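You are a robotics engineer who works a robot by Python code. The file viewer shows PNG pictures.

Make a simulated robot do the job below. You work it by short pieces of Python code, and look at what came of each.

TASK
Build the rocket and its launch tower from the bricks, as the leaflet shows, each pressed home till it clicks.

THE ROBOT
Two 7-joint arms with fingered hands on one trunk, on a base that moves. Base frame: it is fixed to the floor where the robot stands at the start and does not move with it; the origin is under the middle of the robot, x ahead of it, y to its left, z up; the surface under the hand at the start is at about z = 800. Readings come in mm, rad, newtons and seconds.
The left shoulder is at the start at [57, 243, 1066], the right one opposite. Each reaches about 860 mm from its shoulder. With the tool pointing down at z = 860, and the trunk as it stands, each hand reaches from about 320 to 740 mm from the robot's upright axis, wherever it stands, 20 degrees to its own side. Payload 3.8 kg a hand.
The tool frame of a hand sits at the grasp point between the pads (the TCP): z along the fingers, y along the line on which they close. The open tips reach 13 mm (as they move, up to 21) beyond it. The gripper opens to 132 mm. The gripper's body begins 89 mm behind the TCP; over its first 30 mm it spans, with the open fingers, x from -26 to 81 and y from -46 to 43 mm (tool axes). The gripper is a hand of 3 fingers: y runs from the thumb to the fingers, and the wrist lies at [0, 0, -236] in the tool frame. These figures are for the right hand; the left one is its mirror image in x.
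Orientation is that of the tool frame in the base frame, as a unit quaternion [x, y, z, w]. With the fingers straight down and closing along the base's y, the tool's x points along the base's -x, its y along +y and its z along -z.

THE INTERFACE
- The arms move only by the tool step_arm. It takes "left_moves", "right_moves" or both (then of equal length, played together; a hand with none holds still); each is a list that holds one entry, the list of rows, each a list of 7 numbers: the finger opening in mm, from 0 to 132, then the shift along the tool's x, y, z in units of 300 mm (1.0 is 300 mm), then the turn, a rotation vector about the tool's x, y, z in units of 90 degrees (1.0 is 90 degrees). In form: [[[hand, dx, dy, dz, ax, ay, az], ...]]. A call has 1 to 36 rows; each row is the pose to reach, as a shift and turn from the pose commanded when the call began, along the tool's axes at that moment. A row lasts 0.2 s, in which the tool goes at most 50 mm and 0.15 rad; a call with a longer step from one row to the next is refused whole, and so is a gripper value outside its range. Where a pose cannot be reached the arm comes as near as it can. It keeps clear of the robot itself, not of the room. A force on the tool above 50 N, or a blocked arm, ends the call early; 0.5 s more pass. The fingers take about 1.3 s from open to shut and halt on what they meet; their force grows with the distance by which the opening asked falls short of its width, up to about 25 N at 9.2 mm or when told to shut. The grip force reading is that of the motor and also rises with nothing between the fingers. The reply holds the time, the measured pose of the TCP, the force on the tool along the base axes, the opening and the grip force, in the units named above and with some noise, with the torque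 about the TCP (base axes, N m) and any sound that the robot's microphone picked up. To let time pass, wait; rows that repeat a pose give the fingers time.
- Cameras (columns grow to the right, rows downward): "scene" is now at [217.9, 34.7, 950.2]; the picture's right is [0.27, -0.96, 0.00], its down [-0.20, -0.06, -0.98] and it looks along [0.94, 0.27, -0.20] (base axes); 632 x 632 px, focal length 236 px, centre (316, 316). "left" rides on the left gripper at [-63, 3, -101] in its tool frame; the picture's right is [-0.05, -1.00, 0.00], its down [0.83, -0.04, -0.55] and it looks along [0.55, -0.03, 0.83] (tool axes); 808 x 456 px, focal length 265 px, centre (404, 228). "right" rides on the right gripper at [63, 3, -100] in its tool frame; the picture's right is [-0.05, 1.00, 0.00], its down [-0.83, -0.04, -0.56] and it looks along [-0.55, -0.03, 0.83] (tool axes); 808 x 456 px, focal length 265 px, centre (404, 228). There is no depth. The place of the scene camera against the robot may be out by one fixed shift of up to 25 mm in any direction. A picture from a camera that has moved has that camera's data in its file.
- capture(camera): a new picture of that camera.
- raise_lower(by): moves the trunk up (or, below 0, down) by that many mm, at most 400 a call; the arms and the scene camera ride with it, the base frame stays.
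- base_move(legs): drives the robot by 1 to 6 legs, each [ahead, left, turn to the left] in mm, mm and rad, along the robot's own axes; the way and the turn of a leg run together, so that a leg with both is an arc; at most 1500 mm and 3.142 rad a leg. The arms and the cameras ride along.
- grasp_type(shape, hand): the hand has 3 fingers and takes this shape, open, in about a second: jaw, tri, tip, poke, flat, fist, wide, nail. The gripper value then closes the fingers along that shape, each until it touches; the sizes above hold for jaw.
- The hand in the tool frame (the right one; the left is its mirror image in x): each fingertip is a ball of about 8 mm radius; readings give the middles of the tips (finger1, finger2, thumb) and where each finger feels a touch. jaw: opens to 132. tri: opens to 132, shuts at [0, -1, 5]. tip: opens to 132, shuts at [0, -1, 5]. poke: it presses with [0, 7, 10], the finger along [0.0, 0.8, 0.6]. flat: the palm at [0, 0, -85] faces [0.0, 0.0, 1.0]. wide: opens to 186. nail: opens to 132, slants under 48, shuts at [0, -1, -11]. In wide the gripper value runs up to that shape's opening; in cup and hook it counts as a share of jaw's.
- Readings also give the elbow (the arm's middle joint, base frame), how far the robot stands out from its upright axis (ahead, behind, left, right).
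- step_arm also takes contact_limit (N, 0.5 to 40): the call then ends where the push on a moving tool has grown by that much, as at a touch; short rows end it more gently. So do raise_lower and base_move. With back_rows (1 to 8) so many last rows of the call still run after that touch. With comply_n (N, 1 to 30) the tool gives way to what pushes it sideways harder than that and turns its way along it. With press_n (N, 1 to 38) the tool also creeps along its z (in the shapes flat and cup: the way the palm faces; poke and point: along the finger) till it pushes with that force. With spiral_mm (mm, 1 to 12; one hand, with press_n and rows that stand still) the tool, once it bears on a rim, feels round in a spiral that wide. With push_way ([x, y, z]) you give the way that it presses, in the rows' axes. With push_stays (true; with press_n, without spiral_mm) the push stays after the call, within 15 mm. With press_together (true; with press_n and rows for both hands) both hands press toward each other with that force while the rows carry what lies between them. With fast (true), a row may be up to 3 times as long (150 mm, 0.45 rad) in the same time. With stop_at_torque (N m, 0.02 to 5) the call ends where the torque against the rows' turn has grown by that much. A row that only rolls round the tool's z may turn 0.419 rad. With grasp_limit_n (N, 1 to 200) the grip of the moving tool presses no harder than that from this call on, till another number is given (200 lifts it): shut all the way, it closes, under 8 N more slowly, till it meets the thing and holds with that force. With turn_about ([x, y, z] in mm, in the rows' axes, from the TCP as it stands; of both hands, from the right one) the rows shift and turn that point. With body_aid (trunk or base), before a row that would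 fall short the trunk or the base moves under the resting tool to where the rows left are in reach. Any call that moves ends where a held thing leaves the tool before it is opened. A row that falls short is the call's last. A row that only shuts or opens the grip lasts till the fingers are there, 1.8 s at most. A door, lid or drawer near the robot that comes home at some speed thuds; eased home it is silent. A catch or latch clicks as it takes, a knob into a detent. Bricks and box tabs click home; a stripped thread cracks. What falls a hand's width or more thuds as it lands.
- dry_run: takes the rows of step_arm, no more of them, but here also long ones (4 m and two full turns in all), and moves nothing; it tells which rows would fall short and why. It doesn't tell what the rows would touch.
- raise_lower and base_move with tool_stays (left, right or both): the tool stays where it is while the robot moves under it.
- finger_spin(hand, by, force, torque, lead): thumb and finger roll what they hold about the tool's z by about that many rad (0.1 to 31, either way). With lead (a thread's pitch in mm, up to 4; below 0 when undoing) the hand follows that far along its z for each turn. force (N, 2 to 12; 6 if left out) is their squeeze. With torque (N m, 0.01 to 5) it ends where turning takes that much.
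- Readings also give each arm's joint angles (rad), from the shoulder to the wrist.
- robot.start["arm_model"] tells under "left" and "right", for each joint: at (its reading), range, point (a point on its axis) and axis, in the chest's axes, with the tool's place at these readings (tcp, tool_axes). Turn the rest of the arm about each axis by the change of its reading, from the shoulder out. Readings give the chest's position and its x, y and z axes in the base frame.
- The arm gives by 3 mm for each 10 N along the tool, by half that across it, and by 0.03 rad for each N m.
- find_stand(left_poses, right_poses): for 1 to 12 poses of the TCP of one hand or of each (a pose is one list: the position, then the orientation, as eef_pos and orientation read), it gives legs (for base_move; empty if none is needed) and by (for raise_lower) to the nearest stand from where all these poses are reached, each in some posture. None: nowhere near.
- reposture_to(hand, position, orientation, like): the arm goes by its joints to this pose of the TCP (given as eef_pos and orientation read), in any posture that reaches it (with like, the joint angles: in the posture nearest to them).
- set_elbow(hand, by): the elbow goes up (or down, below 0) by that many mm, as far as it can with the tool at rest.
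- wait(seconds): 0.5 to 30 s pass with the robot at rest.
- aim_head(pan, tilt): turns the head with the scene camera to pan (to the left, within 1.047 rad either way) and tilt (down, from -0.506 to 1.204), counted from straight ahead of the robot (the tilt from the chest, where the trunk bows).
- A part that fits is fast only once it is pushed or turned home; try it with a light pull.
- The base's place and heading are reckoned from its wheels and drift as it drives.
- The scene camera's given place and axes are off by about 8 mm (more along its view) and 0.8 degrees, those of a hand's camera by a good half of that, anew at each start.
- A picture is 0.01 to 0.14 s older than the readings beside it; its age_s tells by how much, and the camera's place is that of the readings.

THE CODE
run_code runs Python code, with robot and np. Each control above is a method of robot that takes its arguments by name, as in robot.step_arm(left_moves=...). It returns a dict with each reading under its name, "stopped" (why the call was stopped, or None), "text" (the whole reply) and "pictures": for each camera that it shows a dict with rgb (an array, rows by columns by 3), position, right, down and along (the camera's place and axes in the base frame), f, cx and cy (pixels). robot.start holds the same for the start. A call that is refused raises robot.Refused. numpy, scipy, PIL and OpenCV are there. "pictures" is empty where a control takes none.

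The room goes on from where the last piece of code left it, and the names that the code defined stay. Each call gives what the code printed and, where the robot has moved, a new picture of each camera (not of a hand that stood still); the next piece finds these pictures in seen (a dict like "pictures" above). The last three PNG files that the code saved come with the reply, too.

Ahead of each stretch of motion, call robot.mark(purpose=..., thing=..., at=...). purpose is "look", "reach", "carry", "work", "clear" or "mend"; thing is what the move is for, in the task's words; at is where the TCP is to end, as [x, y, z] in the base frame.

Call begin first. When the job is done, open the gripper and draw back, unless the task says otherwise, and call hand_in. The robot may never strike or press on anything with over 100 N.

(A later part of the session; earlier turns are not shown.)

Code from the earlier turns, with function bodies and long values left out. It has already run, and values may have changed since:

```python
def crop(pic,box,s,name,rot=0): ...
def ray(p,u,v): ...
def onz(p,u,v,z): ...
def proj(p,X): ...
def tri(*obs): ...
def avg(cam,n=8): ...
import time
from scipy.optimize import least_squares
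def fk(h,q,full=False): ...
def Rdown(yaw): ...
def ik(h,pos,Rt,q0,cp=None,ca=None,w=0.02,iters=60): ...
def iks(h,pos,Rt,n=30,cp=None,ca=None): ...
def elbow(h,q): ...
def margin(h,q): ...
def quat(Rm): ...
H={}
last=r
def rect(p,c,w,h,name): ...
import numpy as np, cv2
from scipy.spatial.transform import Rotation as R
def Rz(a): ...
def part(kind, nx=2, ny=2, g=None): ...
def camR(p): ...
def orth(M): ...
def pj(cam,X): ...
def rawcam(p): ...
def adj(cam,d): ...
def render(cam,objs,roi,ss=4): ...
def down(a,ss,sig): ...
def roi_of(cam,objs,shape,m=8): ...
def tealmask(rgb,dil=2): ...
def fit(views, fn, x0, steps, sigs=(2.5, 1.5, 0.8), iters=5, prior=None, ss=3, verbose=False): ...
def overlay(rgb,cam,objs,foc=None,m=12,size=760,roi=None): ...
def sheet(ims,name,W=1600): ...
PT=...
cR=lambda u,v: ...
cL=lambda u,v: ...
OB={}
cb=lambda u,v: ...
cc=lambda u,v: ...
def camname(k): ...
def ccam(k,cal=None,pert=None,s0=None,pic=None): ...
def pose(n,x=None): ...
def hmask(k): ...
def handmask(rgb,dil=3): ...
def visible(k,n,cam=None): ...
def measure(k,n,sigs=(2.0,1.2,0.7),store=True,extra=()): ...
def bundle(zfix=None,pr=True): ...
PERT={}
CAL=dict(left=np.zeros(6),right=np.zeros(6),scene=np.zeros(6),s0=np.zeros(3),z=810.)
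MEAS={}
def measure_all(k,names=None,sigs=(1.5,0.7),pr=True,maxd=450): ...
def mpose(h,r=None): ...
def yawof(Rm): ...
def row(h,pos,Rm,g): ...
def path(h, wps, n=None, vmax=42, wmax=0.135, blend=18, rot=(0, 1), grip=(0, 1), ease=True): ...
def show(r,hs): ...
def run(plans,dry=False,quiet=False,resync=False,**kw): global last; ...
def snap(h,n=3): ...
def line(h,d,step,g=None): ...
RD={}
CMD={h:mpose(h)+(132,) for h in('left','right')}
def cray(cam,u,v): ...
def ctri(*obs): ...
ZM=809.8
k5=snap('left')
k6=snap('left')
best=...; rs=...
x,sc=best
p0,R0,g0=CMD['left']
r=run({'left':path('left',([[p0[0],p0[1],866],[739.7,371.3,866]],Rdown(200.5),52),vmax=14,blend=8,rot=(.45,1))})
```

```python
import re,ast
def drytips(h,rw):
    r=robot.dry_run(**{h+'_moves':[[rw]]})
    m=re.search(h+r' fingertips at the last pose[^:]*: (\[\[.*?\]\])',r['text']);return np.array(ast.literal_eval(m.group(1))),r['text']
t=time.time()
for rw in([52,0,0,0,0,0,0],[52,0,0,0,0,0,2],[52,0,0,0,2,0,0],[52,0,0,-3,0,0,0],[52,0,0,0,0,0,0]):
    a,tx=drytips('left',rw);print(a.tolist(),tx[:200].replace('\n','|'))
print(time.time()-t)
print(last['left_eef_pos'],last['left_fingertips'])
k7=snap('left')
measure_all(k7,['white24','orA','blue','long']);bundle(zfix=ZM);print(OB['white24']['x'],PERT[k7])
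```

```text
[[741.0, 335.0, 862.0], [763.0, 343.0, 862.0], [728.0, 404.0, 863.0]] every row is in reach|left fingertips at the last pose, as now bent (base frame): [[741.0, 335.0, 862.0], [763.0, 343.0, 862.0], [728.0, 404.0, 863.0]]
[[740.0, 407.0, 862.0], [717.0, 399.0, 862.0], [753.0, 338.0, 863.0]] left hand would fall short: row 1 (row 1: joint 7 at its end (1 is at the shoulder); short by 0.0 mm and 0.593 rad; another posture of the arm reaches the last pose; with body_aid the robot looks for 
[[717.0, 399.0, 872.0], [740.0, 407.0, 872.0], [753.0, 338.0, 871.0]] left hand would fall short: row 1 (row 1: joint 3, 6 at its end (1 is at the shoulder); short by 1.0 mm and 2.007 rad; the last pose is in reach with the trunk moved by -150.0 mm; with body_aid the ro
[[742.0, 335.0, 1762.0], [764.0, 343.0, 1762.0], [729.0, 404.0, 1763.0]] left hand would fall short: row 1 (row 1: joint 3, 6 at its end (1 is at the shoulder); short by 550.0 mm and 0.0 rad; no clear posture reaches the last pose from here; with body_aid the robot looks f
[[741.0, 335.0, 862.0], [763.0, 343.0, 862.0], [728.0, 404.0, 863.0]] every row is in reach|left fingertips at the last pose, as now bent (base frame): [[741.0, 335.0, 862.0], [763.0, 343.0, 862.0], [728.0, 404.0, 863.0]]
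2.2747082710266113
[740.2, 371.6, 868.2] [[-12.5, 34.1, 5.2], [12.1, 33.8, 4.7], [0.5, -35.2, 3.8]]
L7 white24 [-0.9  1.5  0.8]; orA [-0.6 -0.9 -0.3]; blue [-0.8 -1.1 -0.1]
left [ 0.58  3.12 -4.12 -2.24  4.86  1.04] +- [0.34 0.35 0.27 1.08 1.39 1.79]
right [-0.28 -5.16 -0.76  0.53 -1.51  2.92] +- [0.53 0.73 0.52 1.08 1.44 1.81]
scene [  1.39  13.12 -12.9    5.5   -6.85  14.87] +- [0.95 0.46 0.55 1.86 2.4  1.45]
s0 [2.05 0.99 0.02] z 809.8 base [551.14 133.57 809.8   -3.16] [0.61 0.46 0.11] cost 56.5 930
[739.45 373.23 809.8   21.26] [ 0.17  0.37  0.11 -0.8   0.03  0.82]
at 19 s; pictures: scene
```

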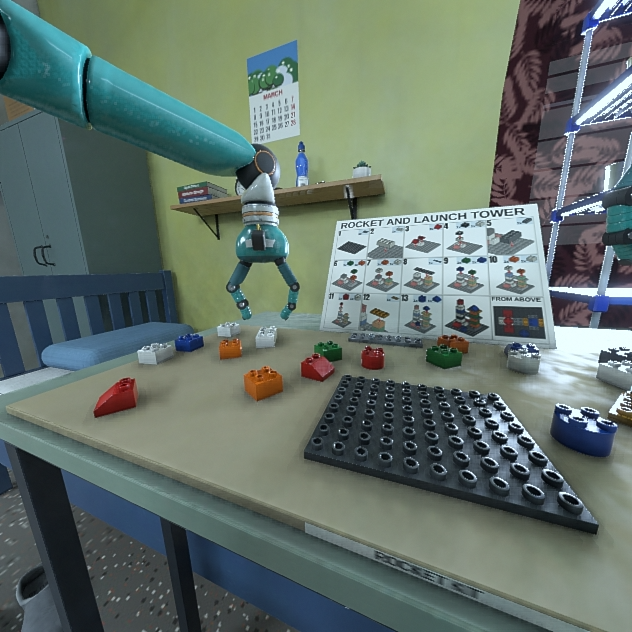

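```python
lib4=r'''
def sync(*hs,n=5,pr=True):
    rg=np.random.default_rng(1);obs={h:[] for h in hs}
    base=[[0,0,0,0,0,0],[0,0,0,0,0,2],[0,0,0,2,0,0],[0,0,-2,0,0,0],[1.5,0,0,0,0,0],[0,1.5,0,0,0,1]]
    for i in range(n):
        rw=np.array(base[i%6],float);rw[:3]+=rg.uniform(-.02,.02,3)
        r=robot.dry_run(**{h+'_moves':[[[float(CMD[h][2])]+rw.tolist()]] for h in hs})
        for h in hs:
            m=re.search(h+r' fingertips at the last pose[^:]*: (\[\[.*?\]\])',r['text']);obs[h].append((rw,np.array(ast.literal_eval(m.group(1)))))
    for h in hs:
        p0,R0,g=CMD[h];t0=np.array(last[h+'_fingertips'],float)
        def f(x):
            Rm=R.from_rotvec(x[3:6]*1e-3).as_matrix()@R0;T=t0+x[6:].reshape(-1,3);o=[]
            for rw,a in obs[h]: o.append(((T@R.from_rotvec(rw[3:]*np.pi/2).as_matrix().T+rw[:3]*300)@Rm.T+p0+x[:3]-a).ravel()/.3)
            return np.concatenate(o+[x[6:]/1.0])
        x=least_squares(f,np.zeros(6+t0.size)).x
        CMD[h]=(p0+x[:3],R.from_rotvec(x[3:6]*1e-3).as_matrix()@R0,g)
        p,Rm=mpose(h)
        if pr: print('sync',h,'shift',x[:3],x[3:6].round(1),'| meas-cmd',p-CMD[h][0],(R.from_matrix(Rm@CMD[h][1].T).as_rotvec()*1e3).round(1))
def err(h):
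    p,Rm=mpose(h);return p-CMD[h][0],R.from_matrix(Rm@CMD[h][1].T).as_rotvec()
'''
open('blib4.py','w').write(lib4);exec(lib4)
sync('left','right')
o=OB['white24']['x']
robot.mark(purpose='reach',thing='white 2x4 brick',at=[o[0],o[1],828])
r=run({'left':path('left',([[o[0]-1,o[1]-.5,828]],Rdown(180+o[3]),44),vmax=15)})
print(err('left'))
```

```text
sync left shift [ 0.55 -0.37  0.69] [ 0.4  0.8 -0.8] | meas-cmd [-0.05  0.67  1.51] [-0.4 -0.8  6.8]
sync right shift [0.86 2.23 1.15] [-2.5  2.3 -1.6] | meas-cmd [ 0.04  0.07 -0.95] [0.  1.3 0.2]
t=20.8 | L [738.9 372.4 829.1] yaw -158.8 tilt [-0.1  0.1] F [ 0.2  0.4 -0.4] gap 43.5 gf 0.1
    {"left joints allow a turn about the tool's z of": [2.443, -3.665]}
(array([ 0.45, -0.33,  1.1 ]), array([ 0.,  0., -0.]))
at 21 s; pictures: scene, left
```

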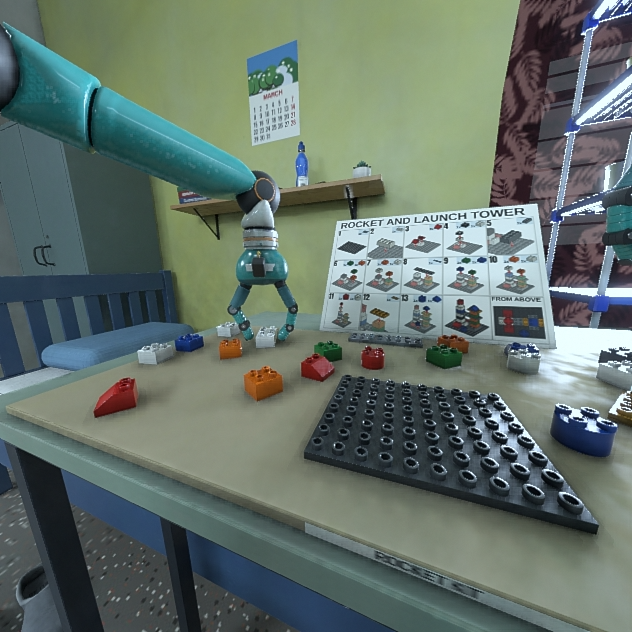

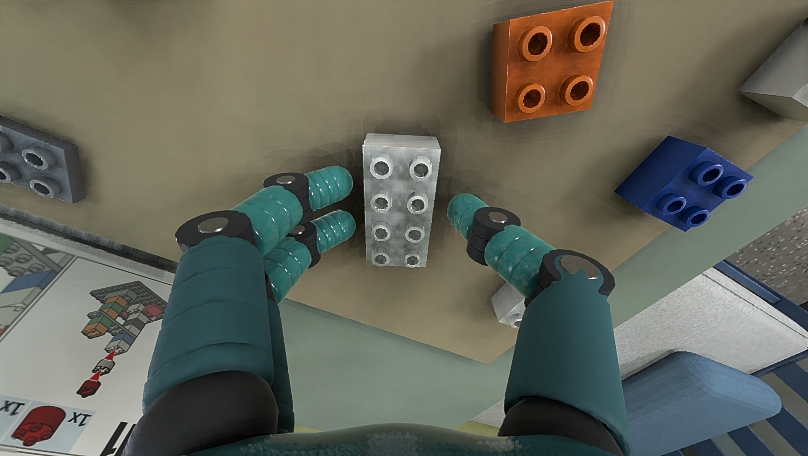

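```python
p0,R0,g0=CMD['left'];p=p0+[0,0,-1.5]
r=run({'left':[(p,R0,38),(p,R0,25),(p,R0,25)]})
print(r['left_fingertips'],err('left'))
```

```text
t=22.6 | L [738.2 371.8 828.7] yaw -158.8 tilt [0. 0.] F [ 0.4 -2.   2.2] gap 25.1 gf 2.1
    {'left_mean force': [0.47, -1.59, 5.03], 'left_touch': [[-12.3, 16.3, 4.8], [12.8, 16.2, 4.6], [0.4, -15.9, 3.8]], 'right_mean force': [0.34, 0.03, 0.21], "left joints allow a turn about the tool's z of": [2.443, -3.665]}
[[-11.9, 20.0, 5.3], [12.2, 20.2, 5.5], [-0.3, -20.5, 4.4]] (array([-0.25, -0.93,  2.2 ]), array([ 0.,  0., -0.]))
at 23 s; pictures: scene, left
```

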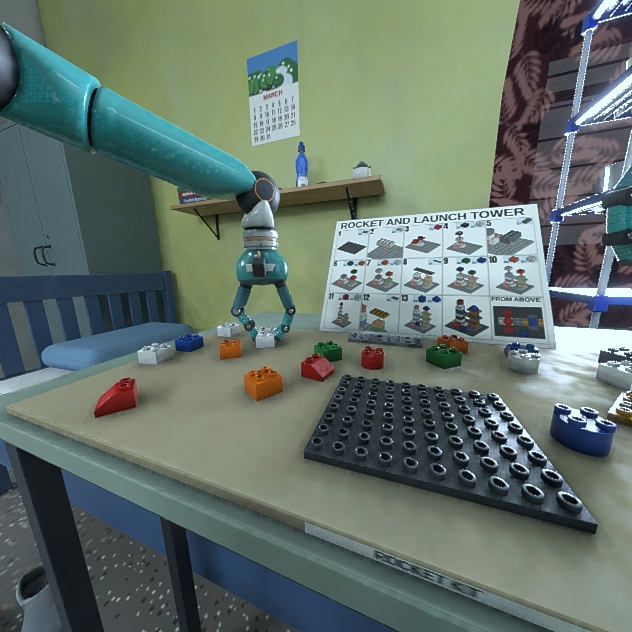

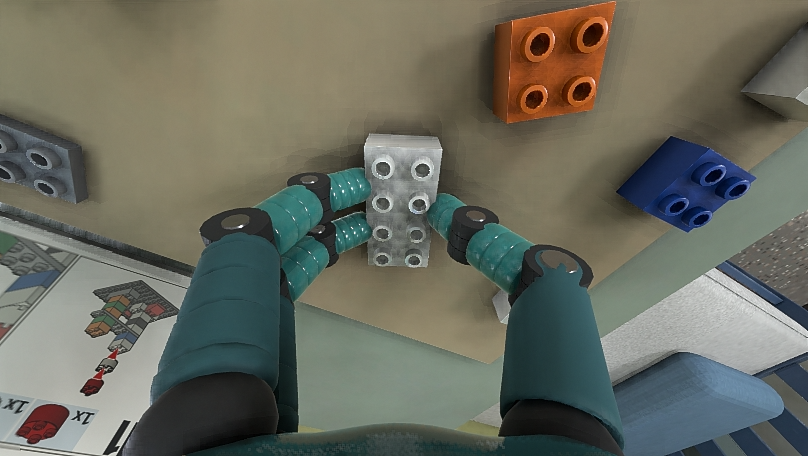

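```python
OB['white24']['moved']=True;OB['white24_old']['moved']=False
k8=snap('left')
p0,R0,g0=CMD['left']
robot.mark(purpose='carry',thing='white 2x4 brick',at=[p0[0],p0[1],875])
r=run({'left':[(p0+[0,0,4],R0,22),(p0+[0,0,14],R0,22),(p0+[0,0,32],R0,22),(p0+[-4,-4,48],R0,22)]})
print(r['left_fingertips'],err('left'))
```

```text
t=23.9 | L [732.6 369.2 873.4] yaw -158.8 tilt [-0.1  0.1] F [ 0.5 -0.1 -0.8] gap 22.3 gf 0.9
    {'left_touch': [[-12.4, 15.2, 4.2], [11.7, 15.8, 4.9], [-0.1, -14.5, 3.8]], "left joints allow a turn about the tool's z of": [2.443, -3.665]}
[[-11.9, 20.0, 5.3], [12.2, 20.2, 5.5], [-0.3, -20.5, 4.4]] (array([-1.85,  0.47, -1.1 ]), array([ 0.,  0., -0.]))
at 24 s; pictures: scene, left
```

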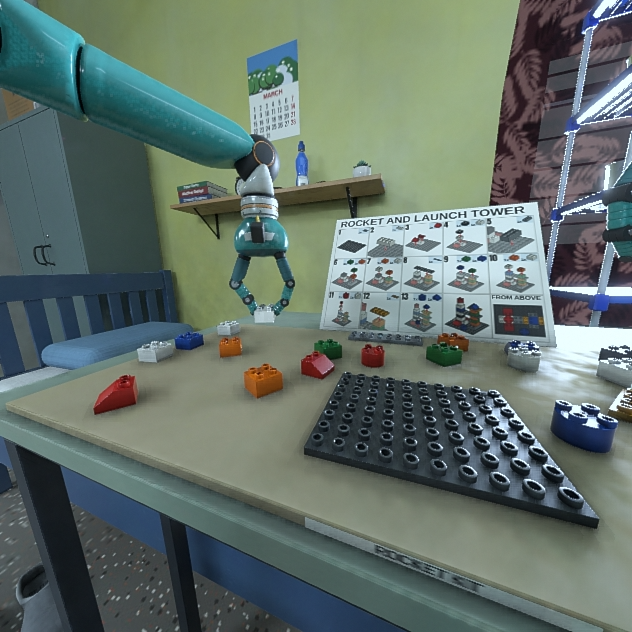

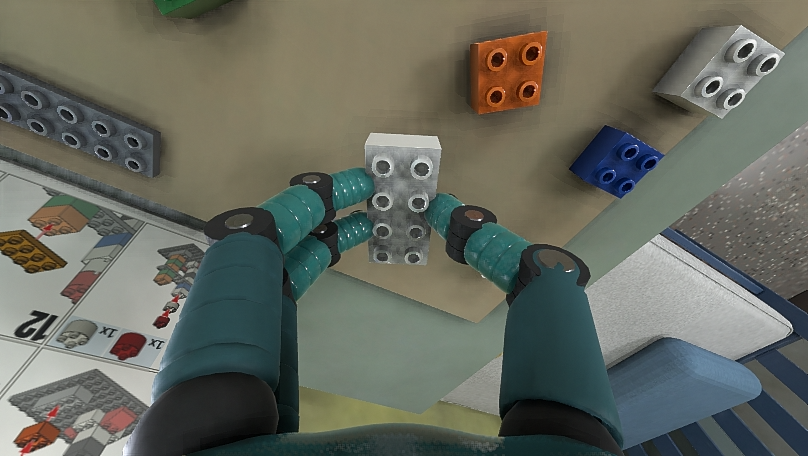

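```python
lib5=r'''
def toolpose(k,h): return mpose(h,RD[k])
CT={}
def camtool(h):
    # camera pose in the tool frame (mean over pictures), with calibration
    ks=[k for k in RD if camname(k)==h];ps=[];rs=[]
    for k in ks:
        p,Rm=toolpose(k,h);c=rawcam(H[k]);ps.append(Rm.T@(c[1]-p));rs.append(Rm.T@c[0])
    c=rawcam(H[ks[0]])
    return adj((orth(np.mean(rs,0)),np.mean(ps,0))+c[2:],CAL[h])
FL=np.diag([-1.,1,-1])   # upright brick axes in the tool frame when brick yaw = hand yaw
def inhand(k,ty,x0,sigs=(2.0,1.2,0.7),prior=(5,5,3,8,6,6),mask=None):
    # x = offset of the brick's bottom centre in level hand axes (hand yaw 0, z up), yaw, tilts
    h=camname(k);ct=camtool(h);cam=(FL@ct[0],FL@ct[1])+ct[2:]
    v=dict(rgb=H[k]['rgb'],mask=hmask(k) if mask is None else mask)
    fn=lambda x:[(cam,[(PT[ty],R.from_rotvec([np.radians(x[4]),np.radians(x[5]),0]).as_matrix()@Rz(x[3]),x[:3])],[0])]
    x,sd,rs,A=fit([v],fn,x0,[.2,.2,.4,.5,.7,.7],sigs=sigs,prior=prior,ss=4)
    return x,sd,rs,fn(x)[0]
'''
open('blib5.py','w').write(lib5);exec(lib5)
k9=snap('left');ims=[]
for k in(k8,k9):
    x,sd,rs,sc=inhand(k,'b24',[0,0,-18.5,0,0,0]);print(k,x,sd,rs);ims.append(overlay(H[k]['rgb'],*sc[:2],m=30,size=800))
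sheet(ims,'a.png')
crop(H[k9],(290,140,520,290),7,'b.png')
kS=snap('scene');crop(H[kS],(225,260,305,330),14,'c.png')
```

```text
L8 [ -2.2   -0.56 -19.82   0.19   0.17   0.88] [0.06 0.06 0.07 0.04 0.14 0.08] [22.3]
L9 [ -2.43  -0.86 -22.03   0.2   -1.12   0.72] [0.05 0.06 0.07 0.05 0.15 0.08] [21.3]
at 24 s; pictures: a.png, b.png, c.png
```

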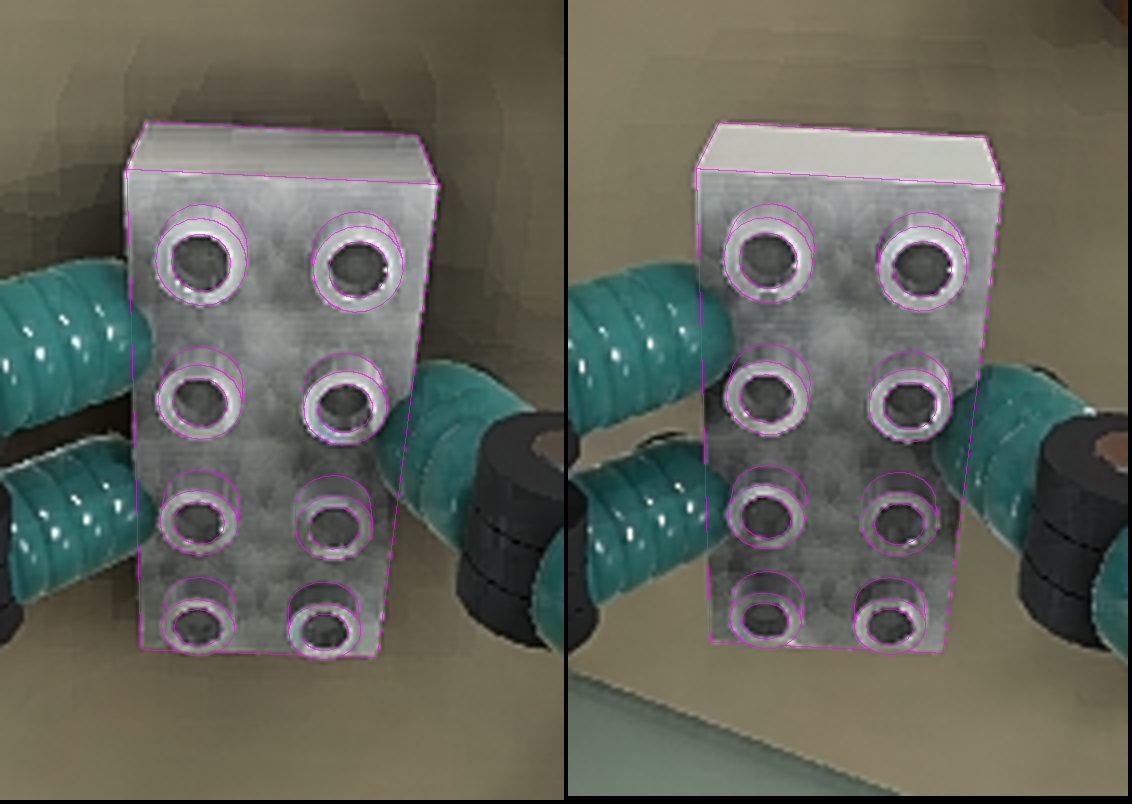

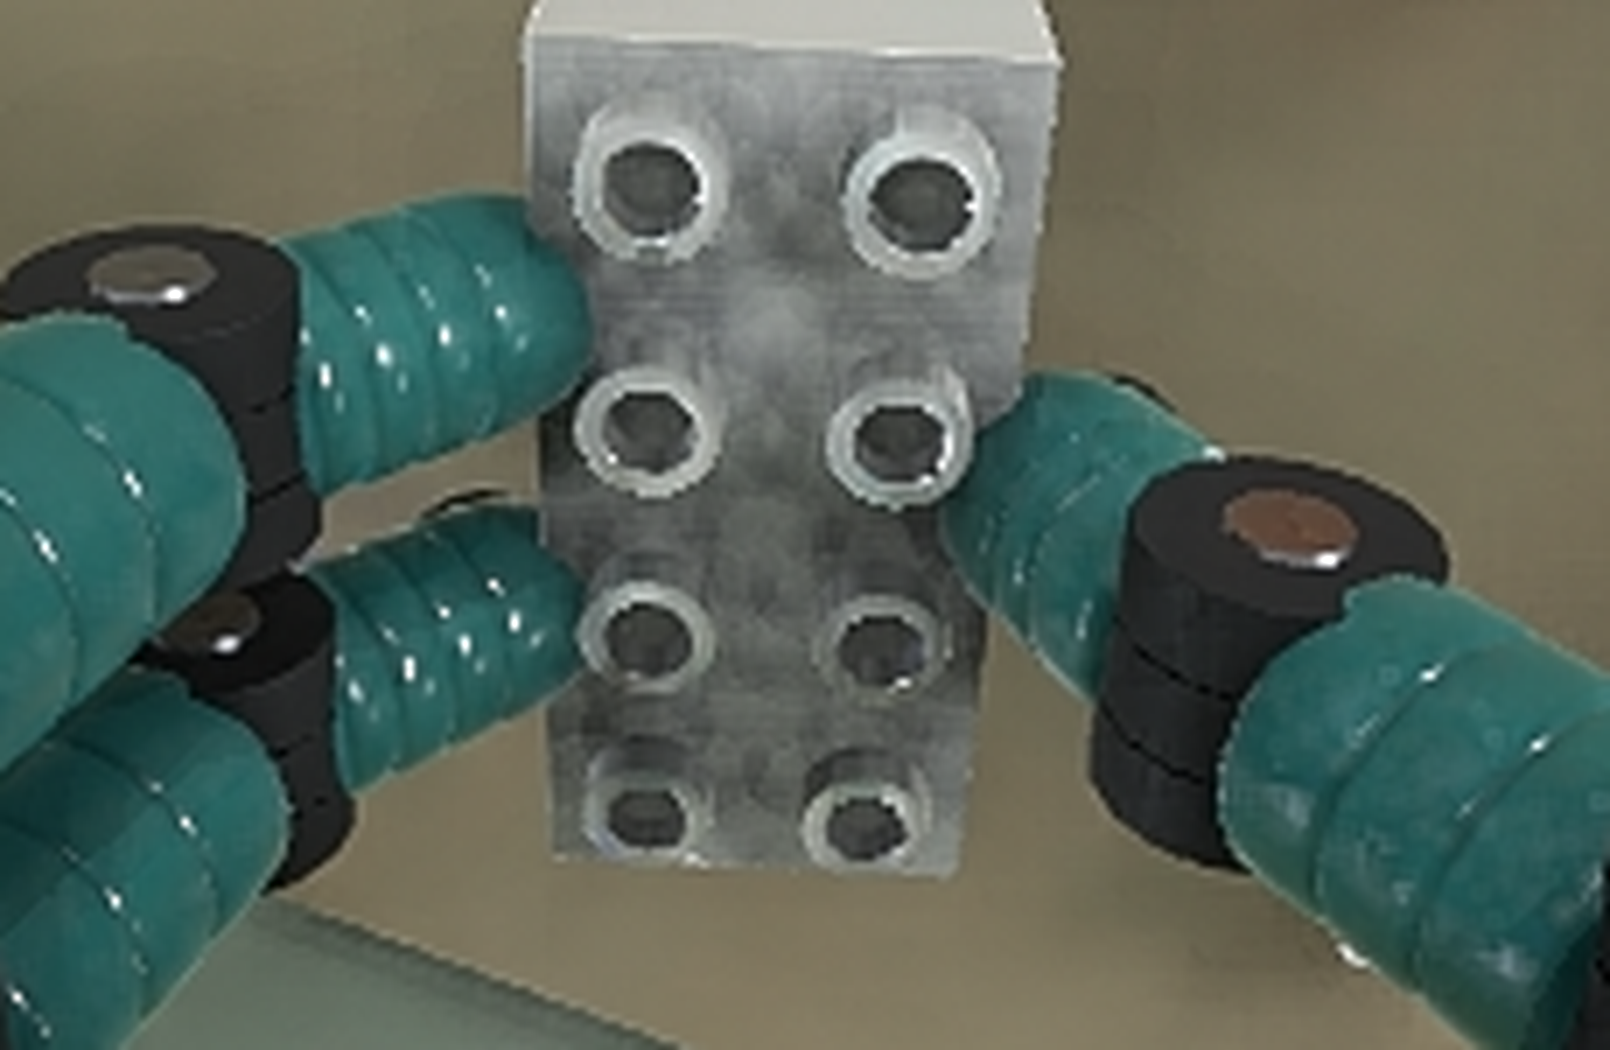

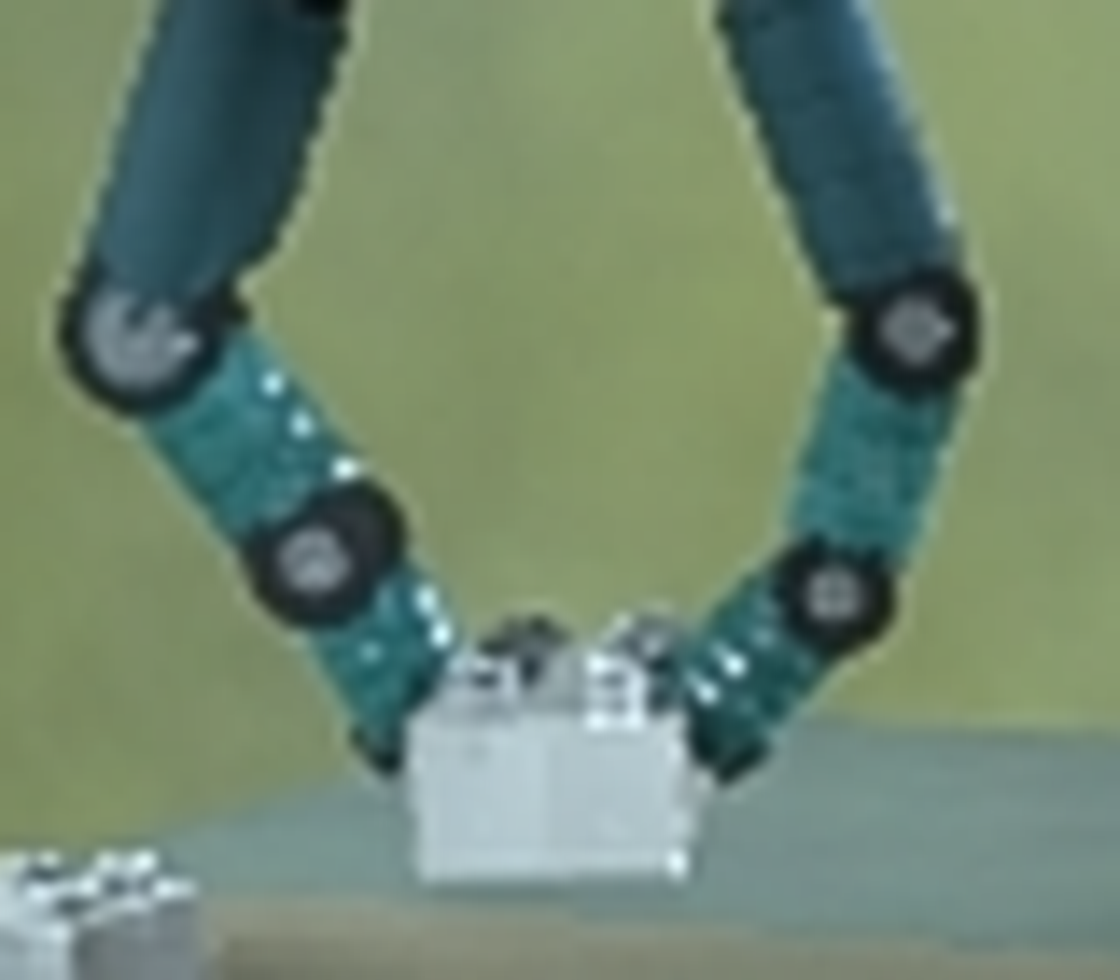

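```python
r=robot.wait(seconds=0.5);last=r;show(r,['left']);print(r['left_fingertips'],err('left'))
k10=snap('left')
x,sd,rs,sc=inhand(k10,'b24',[-2.4,-.8,-22,0,-1,0.7]);print(x,sd,rs)
```

```text
t=24.4 | L [732.6 369.2 873.4] yaw -158.8 tilt [-0.1  0.1] F [ 0.3  0.1 -1.5] gap 22.9 gf 2.0
    {'left_mean force': [0.03, 0.13, -0.25], 'left_touch': [[-11.3, 15.6, 5.4], [12.8, 16.5, 4.6], [-0.3, -15.5, 4.8]], 'right_mean force': [0.35, -0.08, -0.1]}
[[-11.9, 20.0, 5.3], [12.2, 20.2, 5.5], [-0.3, -20.5, 4.4]] (array([-1.85,  0.47, -1.1 ]), array([ 0.,  0., -0.]))
[ -2.7   -0.94 -21.82   0.27  -0.97   0.72] [0.05 0.06 0.07 0.05 0.15 0.08] [21.8]
at 24 s; pictures: scene
```

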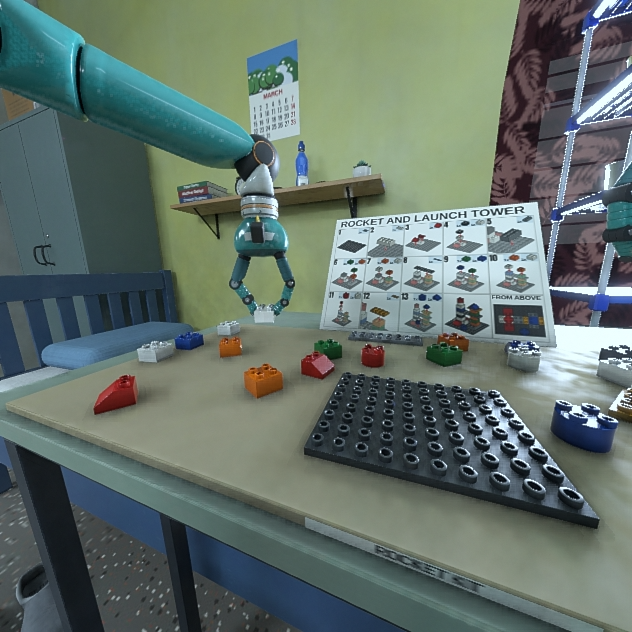

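```python
def slot(lx,ly,lz,lyaw=0):
    b=OB['base']['x'];return np.r_[b[:3]+Rz(b[3])@[lx,ly,lz],b[3]+lyaw]
def hand_for(tgt,ih,up=0):
    # tgt: x,y,z,yaw of the brick ; ih: in-hand pose -> TCP pose (level)
    hy=tgt[3]-ih[3];return np.array(tgt[:3])+[0,0,up]-Rz(hy)@ih[:3],Rdown(hy)
IH=x.copy()
T=slot(0,32,6.4,270)
p,Rt=hand_for(T,IH,4.5+5);print(T,p)
p0=CMD['left'][0]
pl=path('left',([p0+[-25,-25,10],p+[12,14,34],p+[0,0,12],p],Rt,22),vmax=36,blend=12,rot=(0.02,.85))
print(len(pl));run({'left':pl},dry=True)
robot.mark(purpose='carry',thing='white 2x4 brick',at=p.tolist())
r=run({'left':pl});print(err('left'))
```

```text
[552.9  165.52 816.2  266.84] [553.68 162.78 847.52]
12
DRY every row is in reach
left fingertips at the last pose, as now bent (base frame): [[573.0, 149.0, 843.0], [574.0, 173.0, 843.0], [534.0, 164.0, 844.0]]
t=25.9 STOP:stopped in row 6 (left hand): the held thing left the tool; the commanded pose is now the measured one | L [672.5 302.5 883.2] yaw -135.2 tilt [-0.2  0.2] F [-0.1  0.4  0.5] gap 20.6 gf 0.1
    {"left joints allow a turn about the tool's z of": [3.142, -2.967], 'stopped in row 6 (left hand)': 'the held thing left the tool; the commanded pose is now the measured one'}
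(array([0., 0., 0.]), array([0., 0., 0.]))
at 26 s; pictures: scene, left
```

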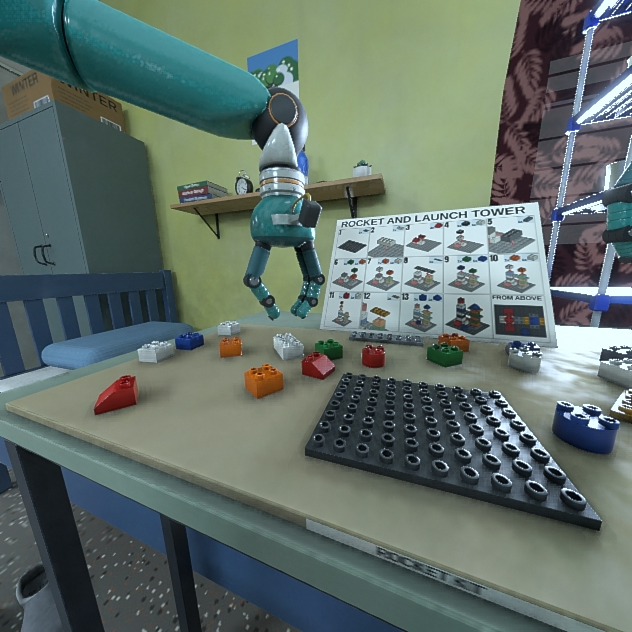

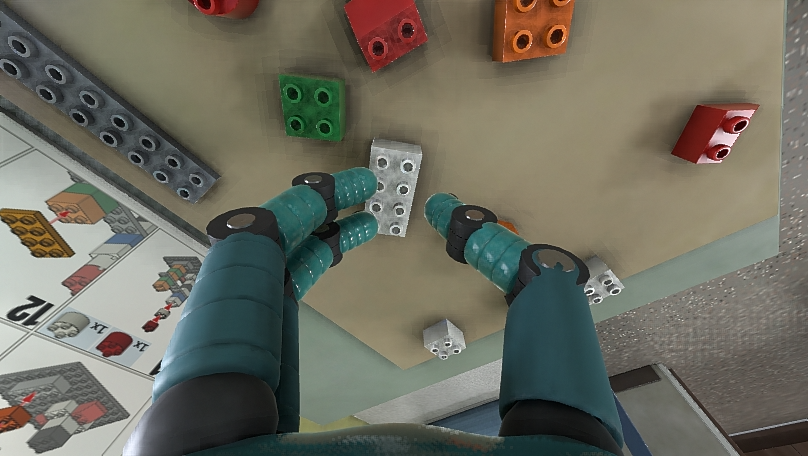

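```python
sync('left')
k11=snap('left')
for key in list(MEAS):
    if key[1]=='white24': MEAS.pop(key)
cam=ccam(k11)
def conz(cam,u,v,z):
    d=cray(cam,u,v);return cam[1]+d*(z-cam[1][2])/d[2]
a=[conz(cam,u,v,ZM+23.7) for u,v in((382,162),(408,165),(398,230))]
d=a[2]-a[1];c=(a[0]+a[2])/2;print(c,np.degrees(np.arctan2(d[1],d[0])))
OB['white24'].update(moved=False,x=np.array([c[0],c[1],ZM,np.degrees(np.arctan2(d[1],d[0]))]))
OB['white24_old']['hide']=True
x,rs,sc=measure(k11,'white24');print(x,rs)
measure_all(k11,['green2','red2','red1','whiteB','long'])
bundle(zfix=ZM);print(OB['white24']['x'],PERT[k11])
sheet([overlay(H[k11]['rgb'],ccam(k11),[pose(n) for n in OB if not OB[n].get('hide')],roi=(0,0,808,400),size=1700)],'a.png',1700)
```

```text
sync left shift [-0.93 -1.26  0.04] [ 0.8 -0.7 -4.9] | meas-cmd [ 0.93  1.26 -0.04] [-0.8  0.7  4.9]
[690.61 311.83 833.5 ] 39.87695190354421
[691.33 311.72  38.08] [21.2]
L11 green2 [ 0.3 -0.5 -0.2]; red2 [ 0.  -0.8  0.1]; red1 [-0.  -0.1 -0. ]; whiteB [0.8 0.1 0. ]
left [ 0.48  3.3  -3.93 -1.93  5.48  0.21] +- [0.31 0.3  0.24 1.   1.28 1.61]
right [-0.56 -4.78 -0.5   0.55 -0.94  2.2 ] +- [0.5  0.64 0.47 1.07 1.37 1.69]
scene [  1.92  13.07 -12.68   5.45  -7.63  14.73] +- [0.87 0.46 0.49 1.86 2.29 1.44]
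s0 [2.17 0.69 0.  ] z 809.8 base [551.52 133.3  809.8   -3.11] [0.51 0.42 0.11] cost 59.0 968
[691.26 312.02 809.8   38.16] [ 0.18 -0.01  0.34  0.14  0.35 -0.3 ]
at 26 s; pictures: scene, a.png
```

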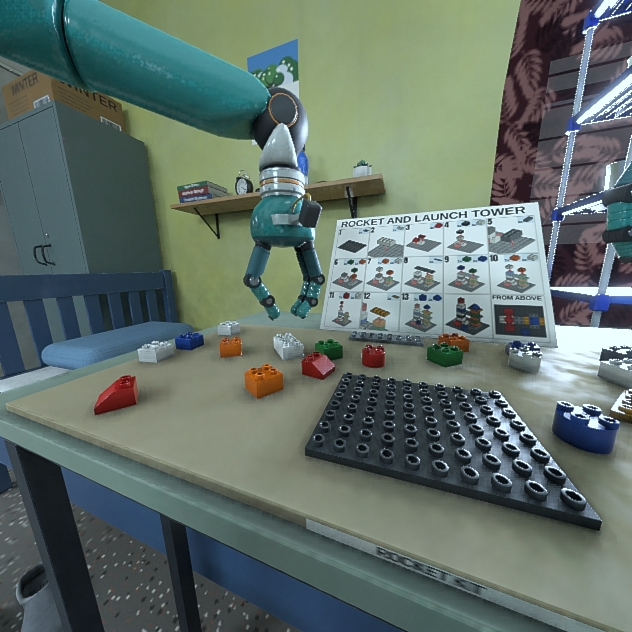

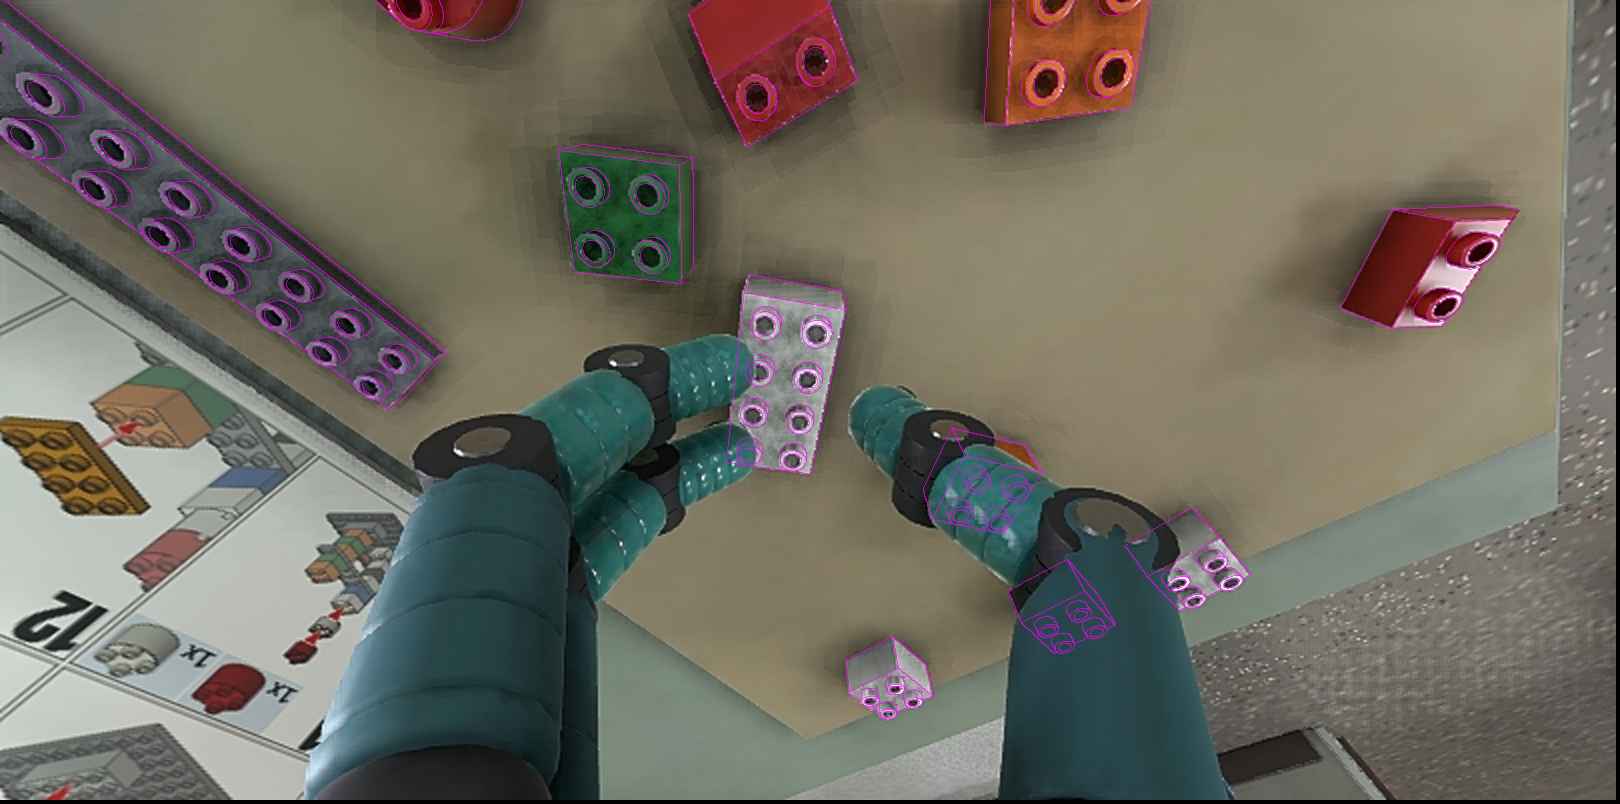

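```python
o=OB['white24']['x']
robot.mark(purpose='mend',thing='white 2x4 brick',at=[o[0],o[1],826])
r=run({'left':path('left',([[o[0],o[1],862],[o[0],o[1],826]],Rdown(180+o[3]),44),vmax=16,blend=8,rot=(0,.45),grip=(0,.35))})
print(err('left'),r['left_fingertips'])
k12=snap('left')
x,sd,rs,sc=inhand(k12,'b24',[0,0,-16.5,0,0,0]);print(x,sd,rs)
```

```text
t=27.5 | L [692.2 311.1 826.3] yaw -141.6 tilt [0.  0.3] F [-0.6 -0.2  0.8] gap 42.2 gf 0.0
    {"left joints allow a turn about the tool's z of": [2.967, -2.967]}
(array([ 0.94, -0.92,  0.3 ]), array([ 0., -0.,  0.])) [[-11.4, 30.1, 6.5], [11.5, 29.8, 6.3], [-0.5, -30.9, 3.7]]
[ -0.12  -0.03 -16.14  -0.38   0.6    0.48] [0.05 0.04 0.06 0.04 0.12 0.07] [20.8]
at 28 s; pictures: scene, left
```

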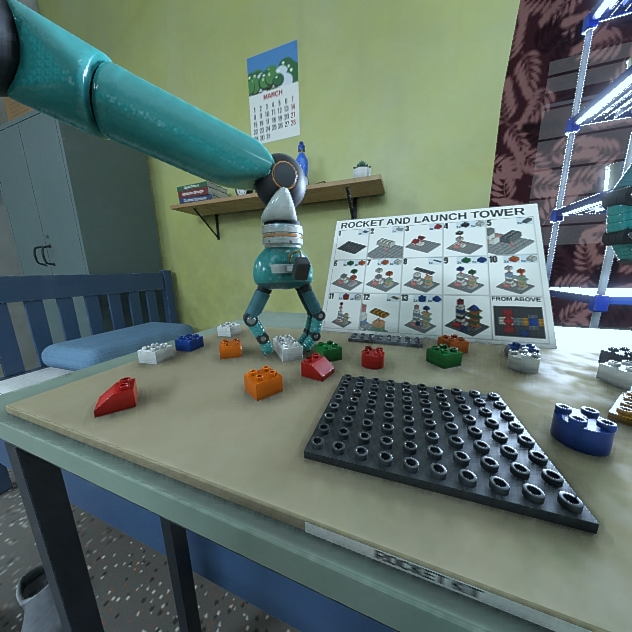

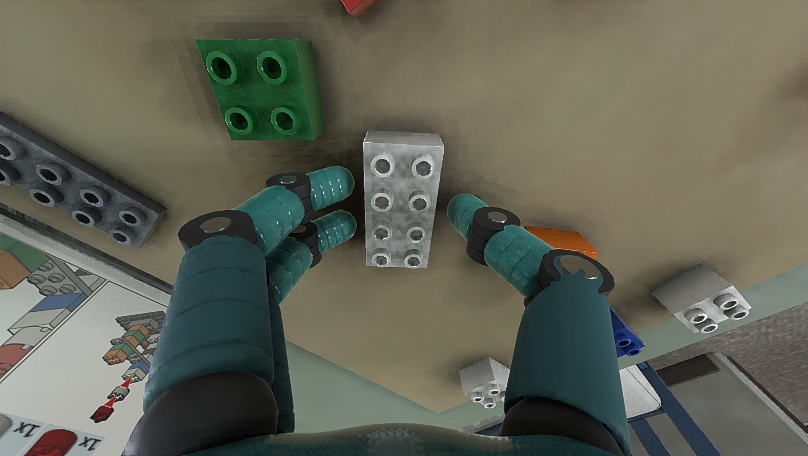

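```python
p0,R0,g0=CMD['left']
r=run({'left':[(p0,R0,0),(p0,R0,0)]},grasp_limit_n=12)
print(err('left'),r['left_fingertips'])
k13=snap('left')
x,sd,rs,sc=inhand(k13,'b24',[0,0,-16.5,0,0,0]);print(x,sd,rs)
crop(H[k13],(290,110,520,290),6,'b.png')
```

```text
t=29.0 | L [691.6 311.4 827.9] yaw -141.7 tilt [-0.1  0.2] F [ 1.1 -2.  10.4] gap 18.9 gf 12.0
    {'left_mean force': [0.36, -0.39, 3.43], 'right_mean force': [-0.01, -0.03, -0.28], "left joints allow a turn about the tool's z of": [2.967, -2.967]}
(array([ 0.34, -0.62,  1.9 ]), array([0., 0., 0.])) [[-12.5, 17.5, 5.6], [11.8, 18.0, 6.1], [-0.3, -20.1, 5.5]]
[ -0.77  -1.24 -19.05  -0.19   0.26   0.69] [0.06 0.05 0.07 0.04 0.13 0.07] [20.2]
at 29 s; pictures: scene, left, b.png
```

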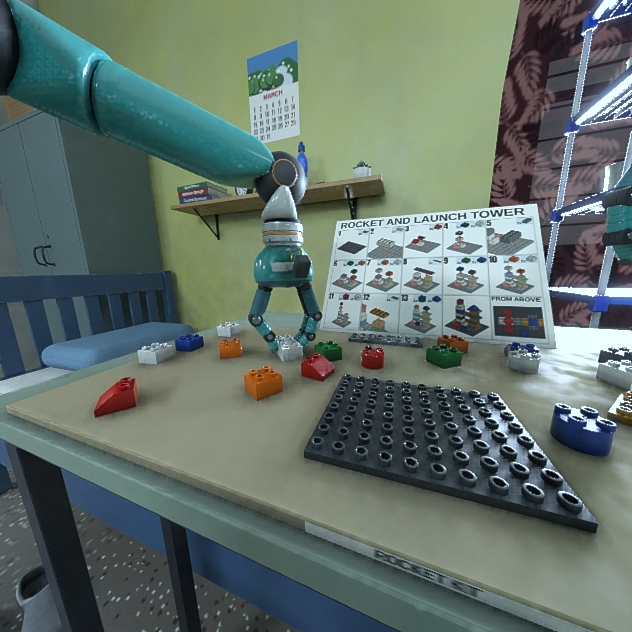

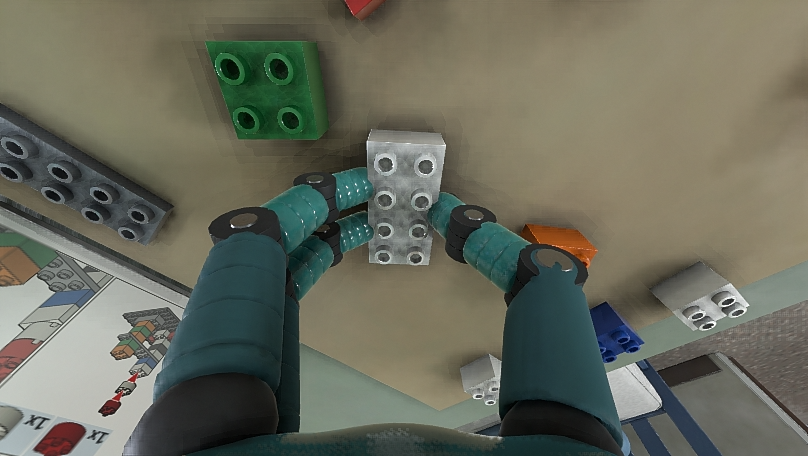

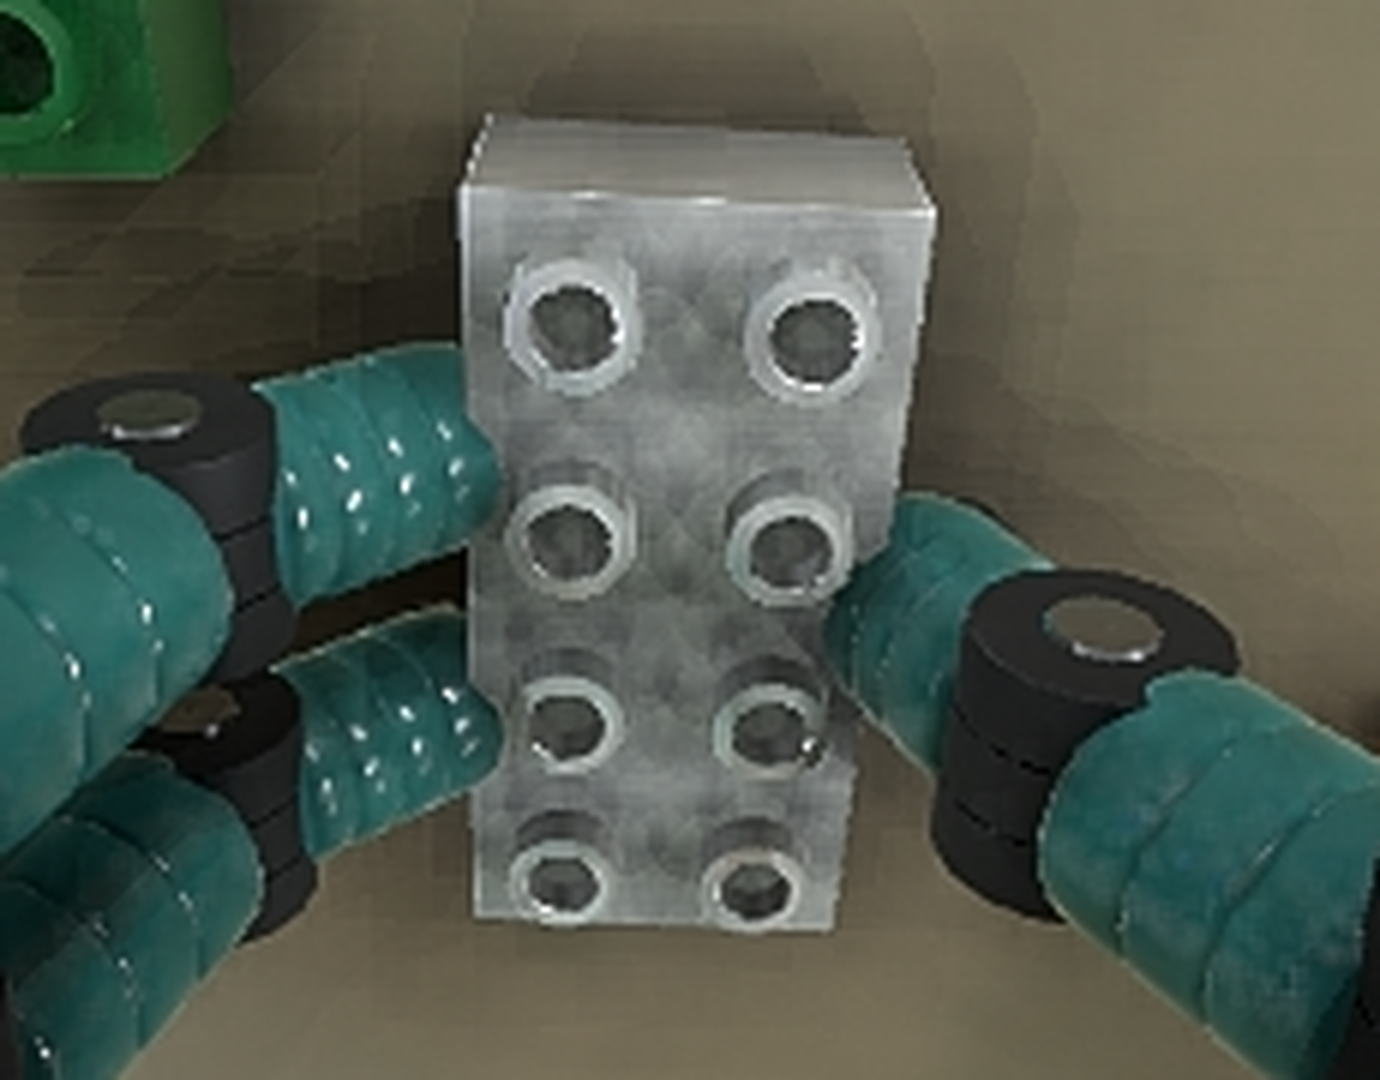

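```python
print([l for l in r['text'].split('\n') if 'touch' in l])
p0,R0,g0=CMD['left']
robot.mark(purpose='carry',thing='white 2x4 brick',at=(p0+[0,0,14]).tolist())
r=run({'left':[(p0+[0,0,3],R0,0),(p0+[0,0,8],R0,0),(p0+[0,0,14],R0,0)]})
print(err('left'),r['left_fingertips'])
k14=snap('left')
x,sd,rs,sc=inhand(k14,'b24',[-.7,-1,-20,0,0,0]);print(x,sd,rs)
crop(H[k14],(290,110,520,290),6,'b.png')
```

```text
[]
t=30.0 | L [691.6 312.4 839.3] yaw -141.6 tilt [-0.1  0.2] F [-0.5 -0.6 -0.7] gap 18.6 gf 11.5
    {'left_touch': [[-11.7, 16.8, 4.2], [12.7, 15.1, 5.4], [-0.5, -15.9, 3.3]], "left joints allow a turn about the tool's z of": [2.967, -2.967]}
(array([ 0.34,  0.38, -0.7 ]), array([0., 0., 0.])) [[-12.5, 17.5, 5.6], [11.9, 17.5, 6.1], [0.2, -18.5, 4.3]]
[ -0.62  -1.25 -18.1   -0.13  -1.12   0.33] [0.06 0.06 0.07 0.04 0.14 0.08] [21.5]
at 30 s; pictures: scene, left, b.png
```

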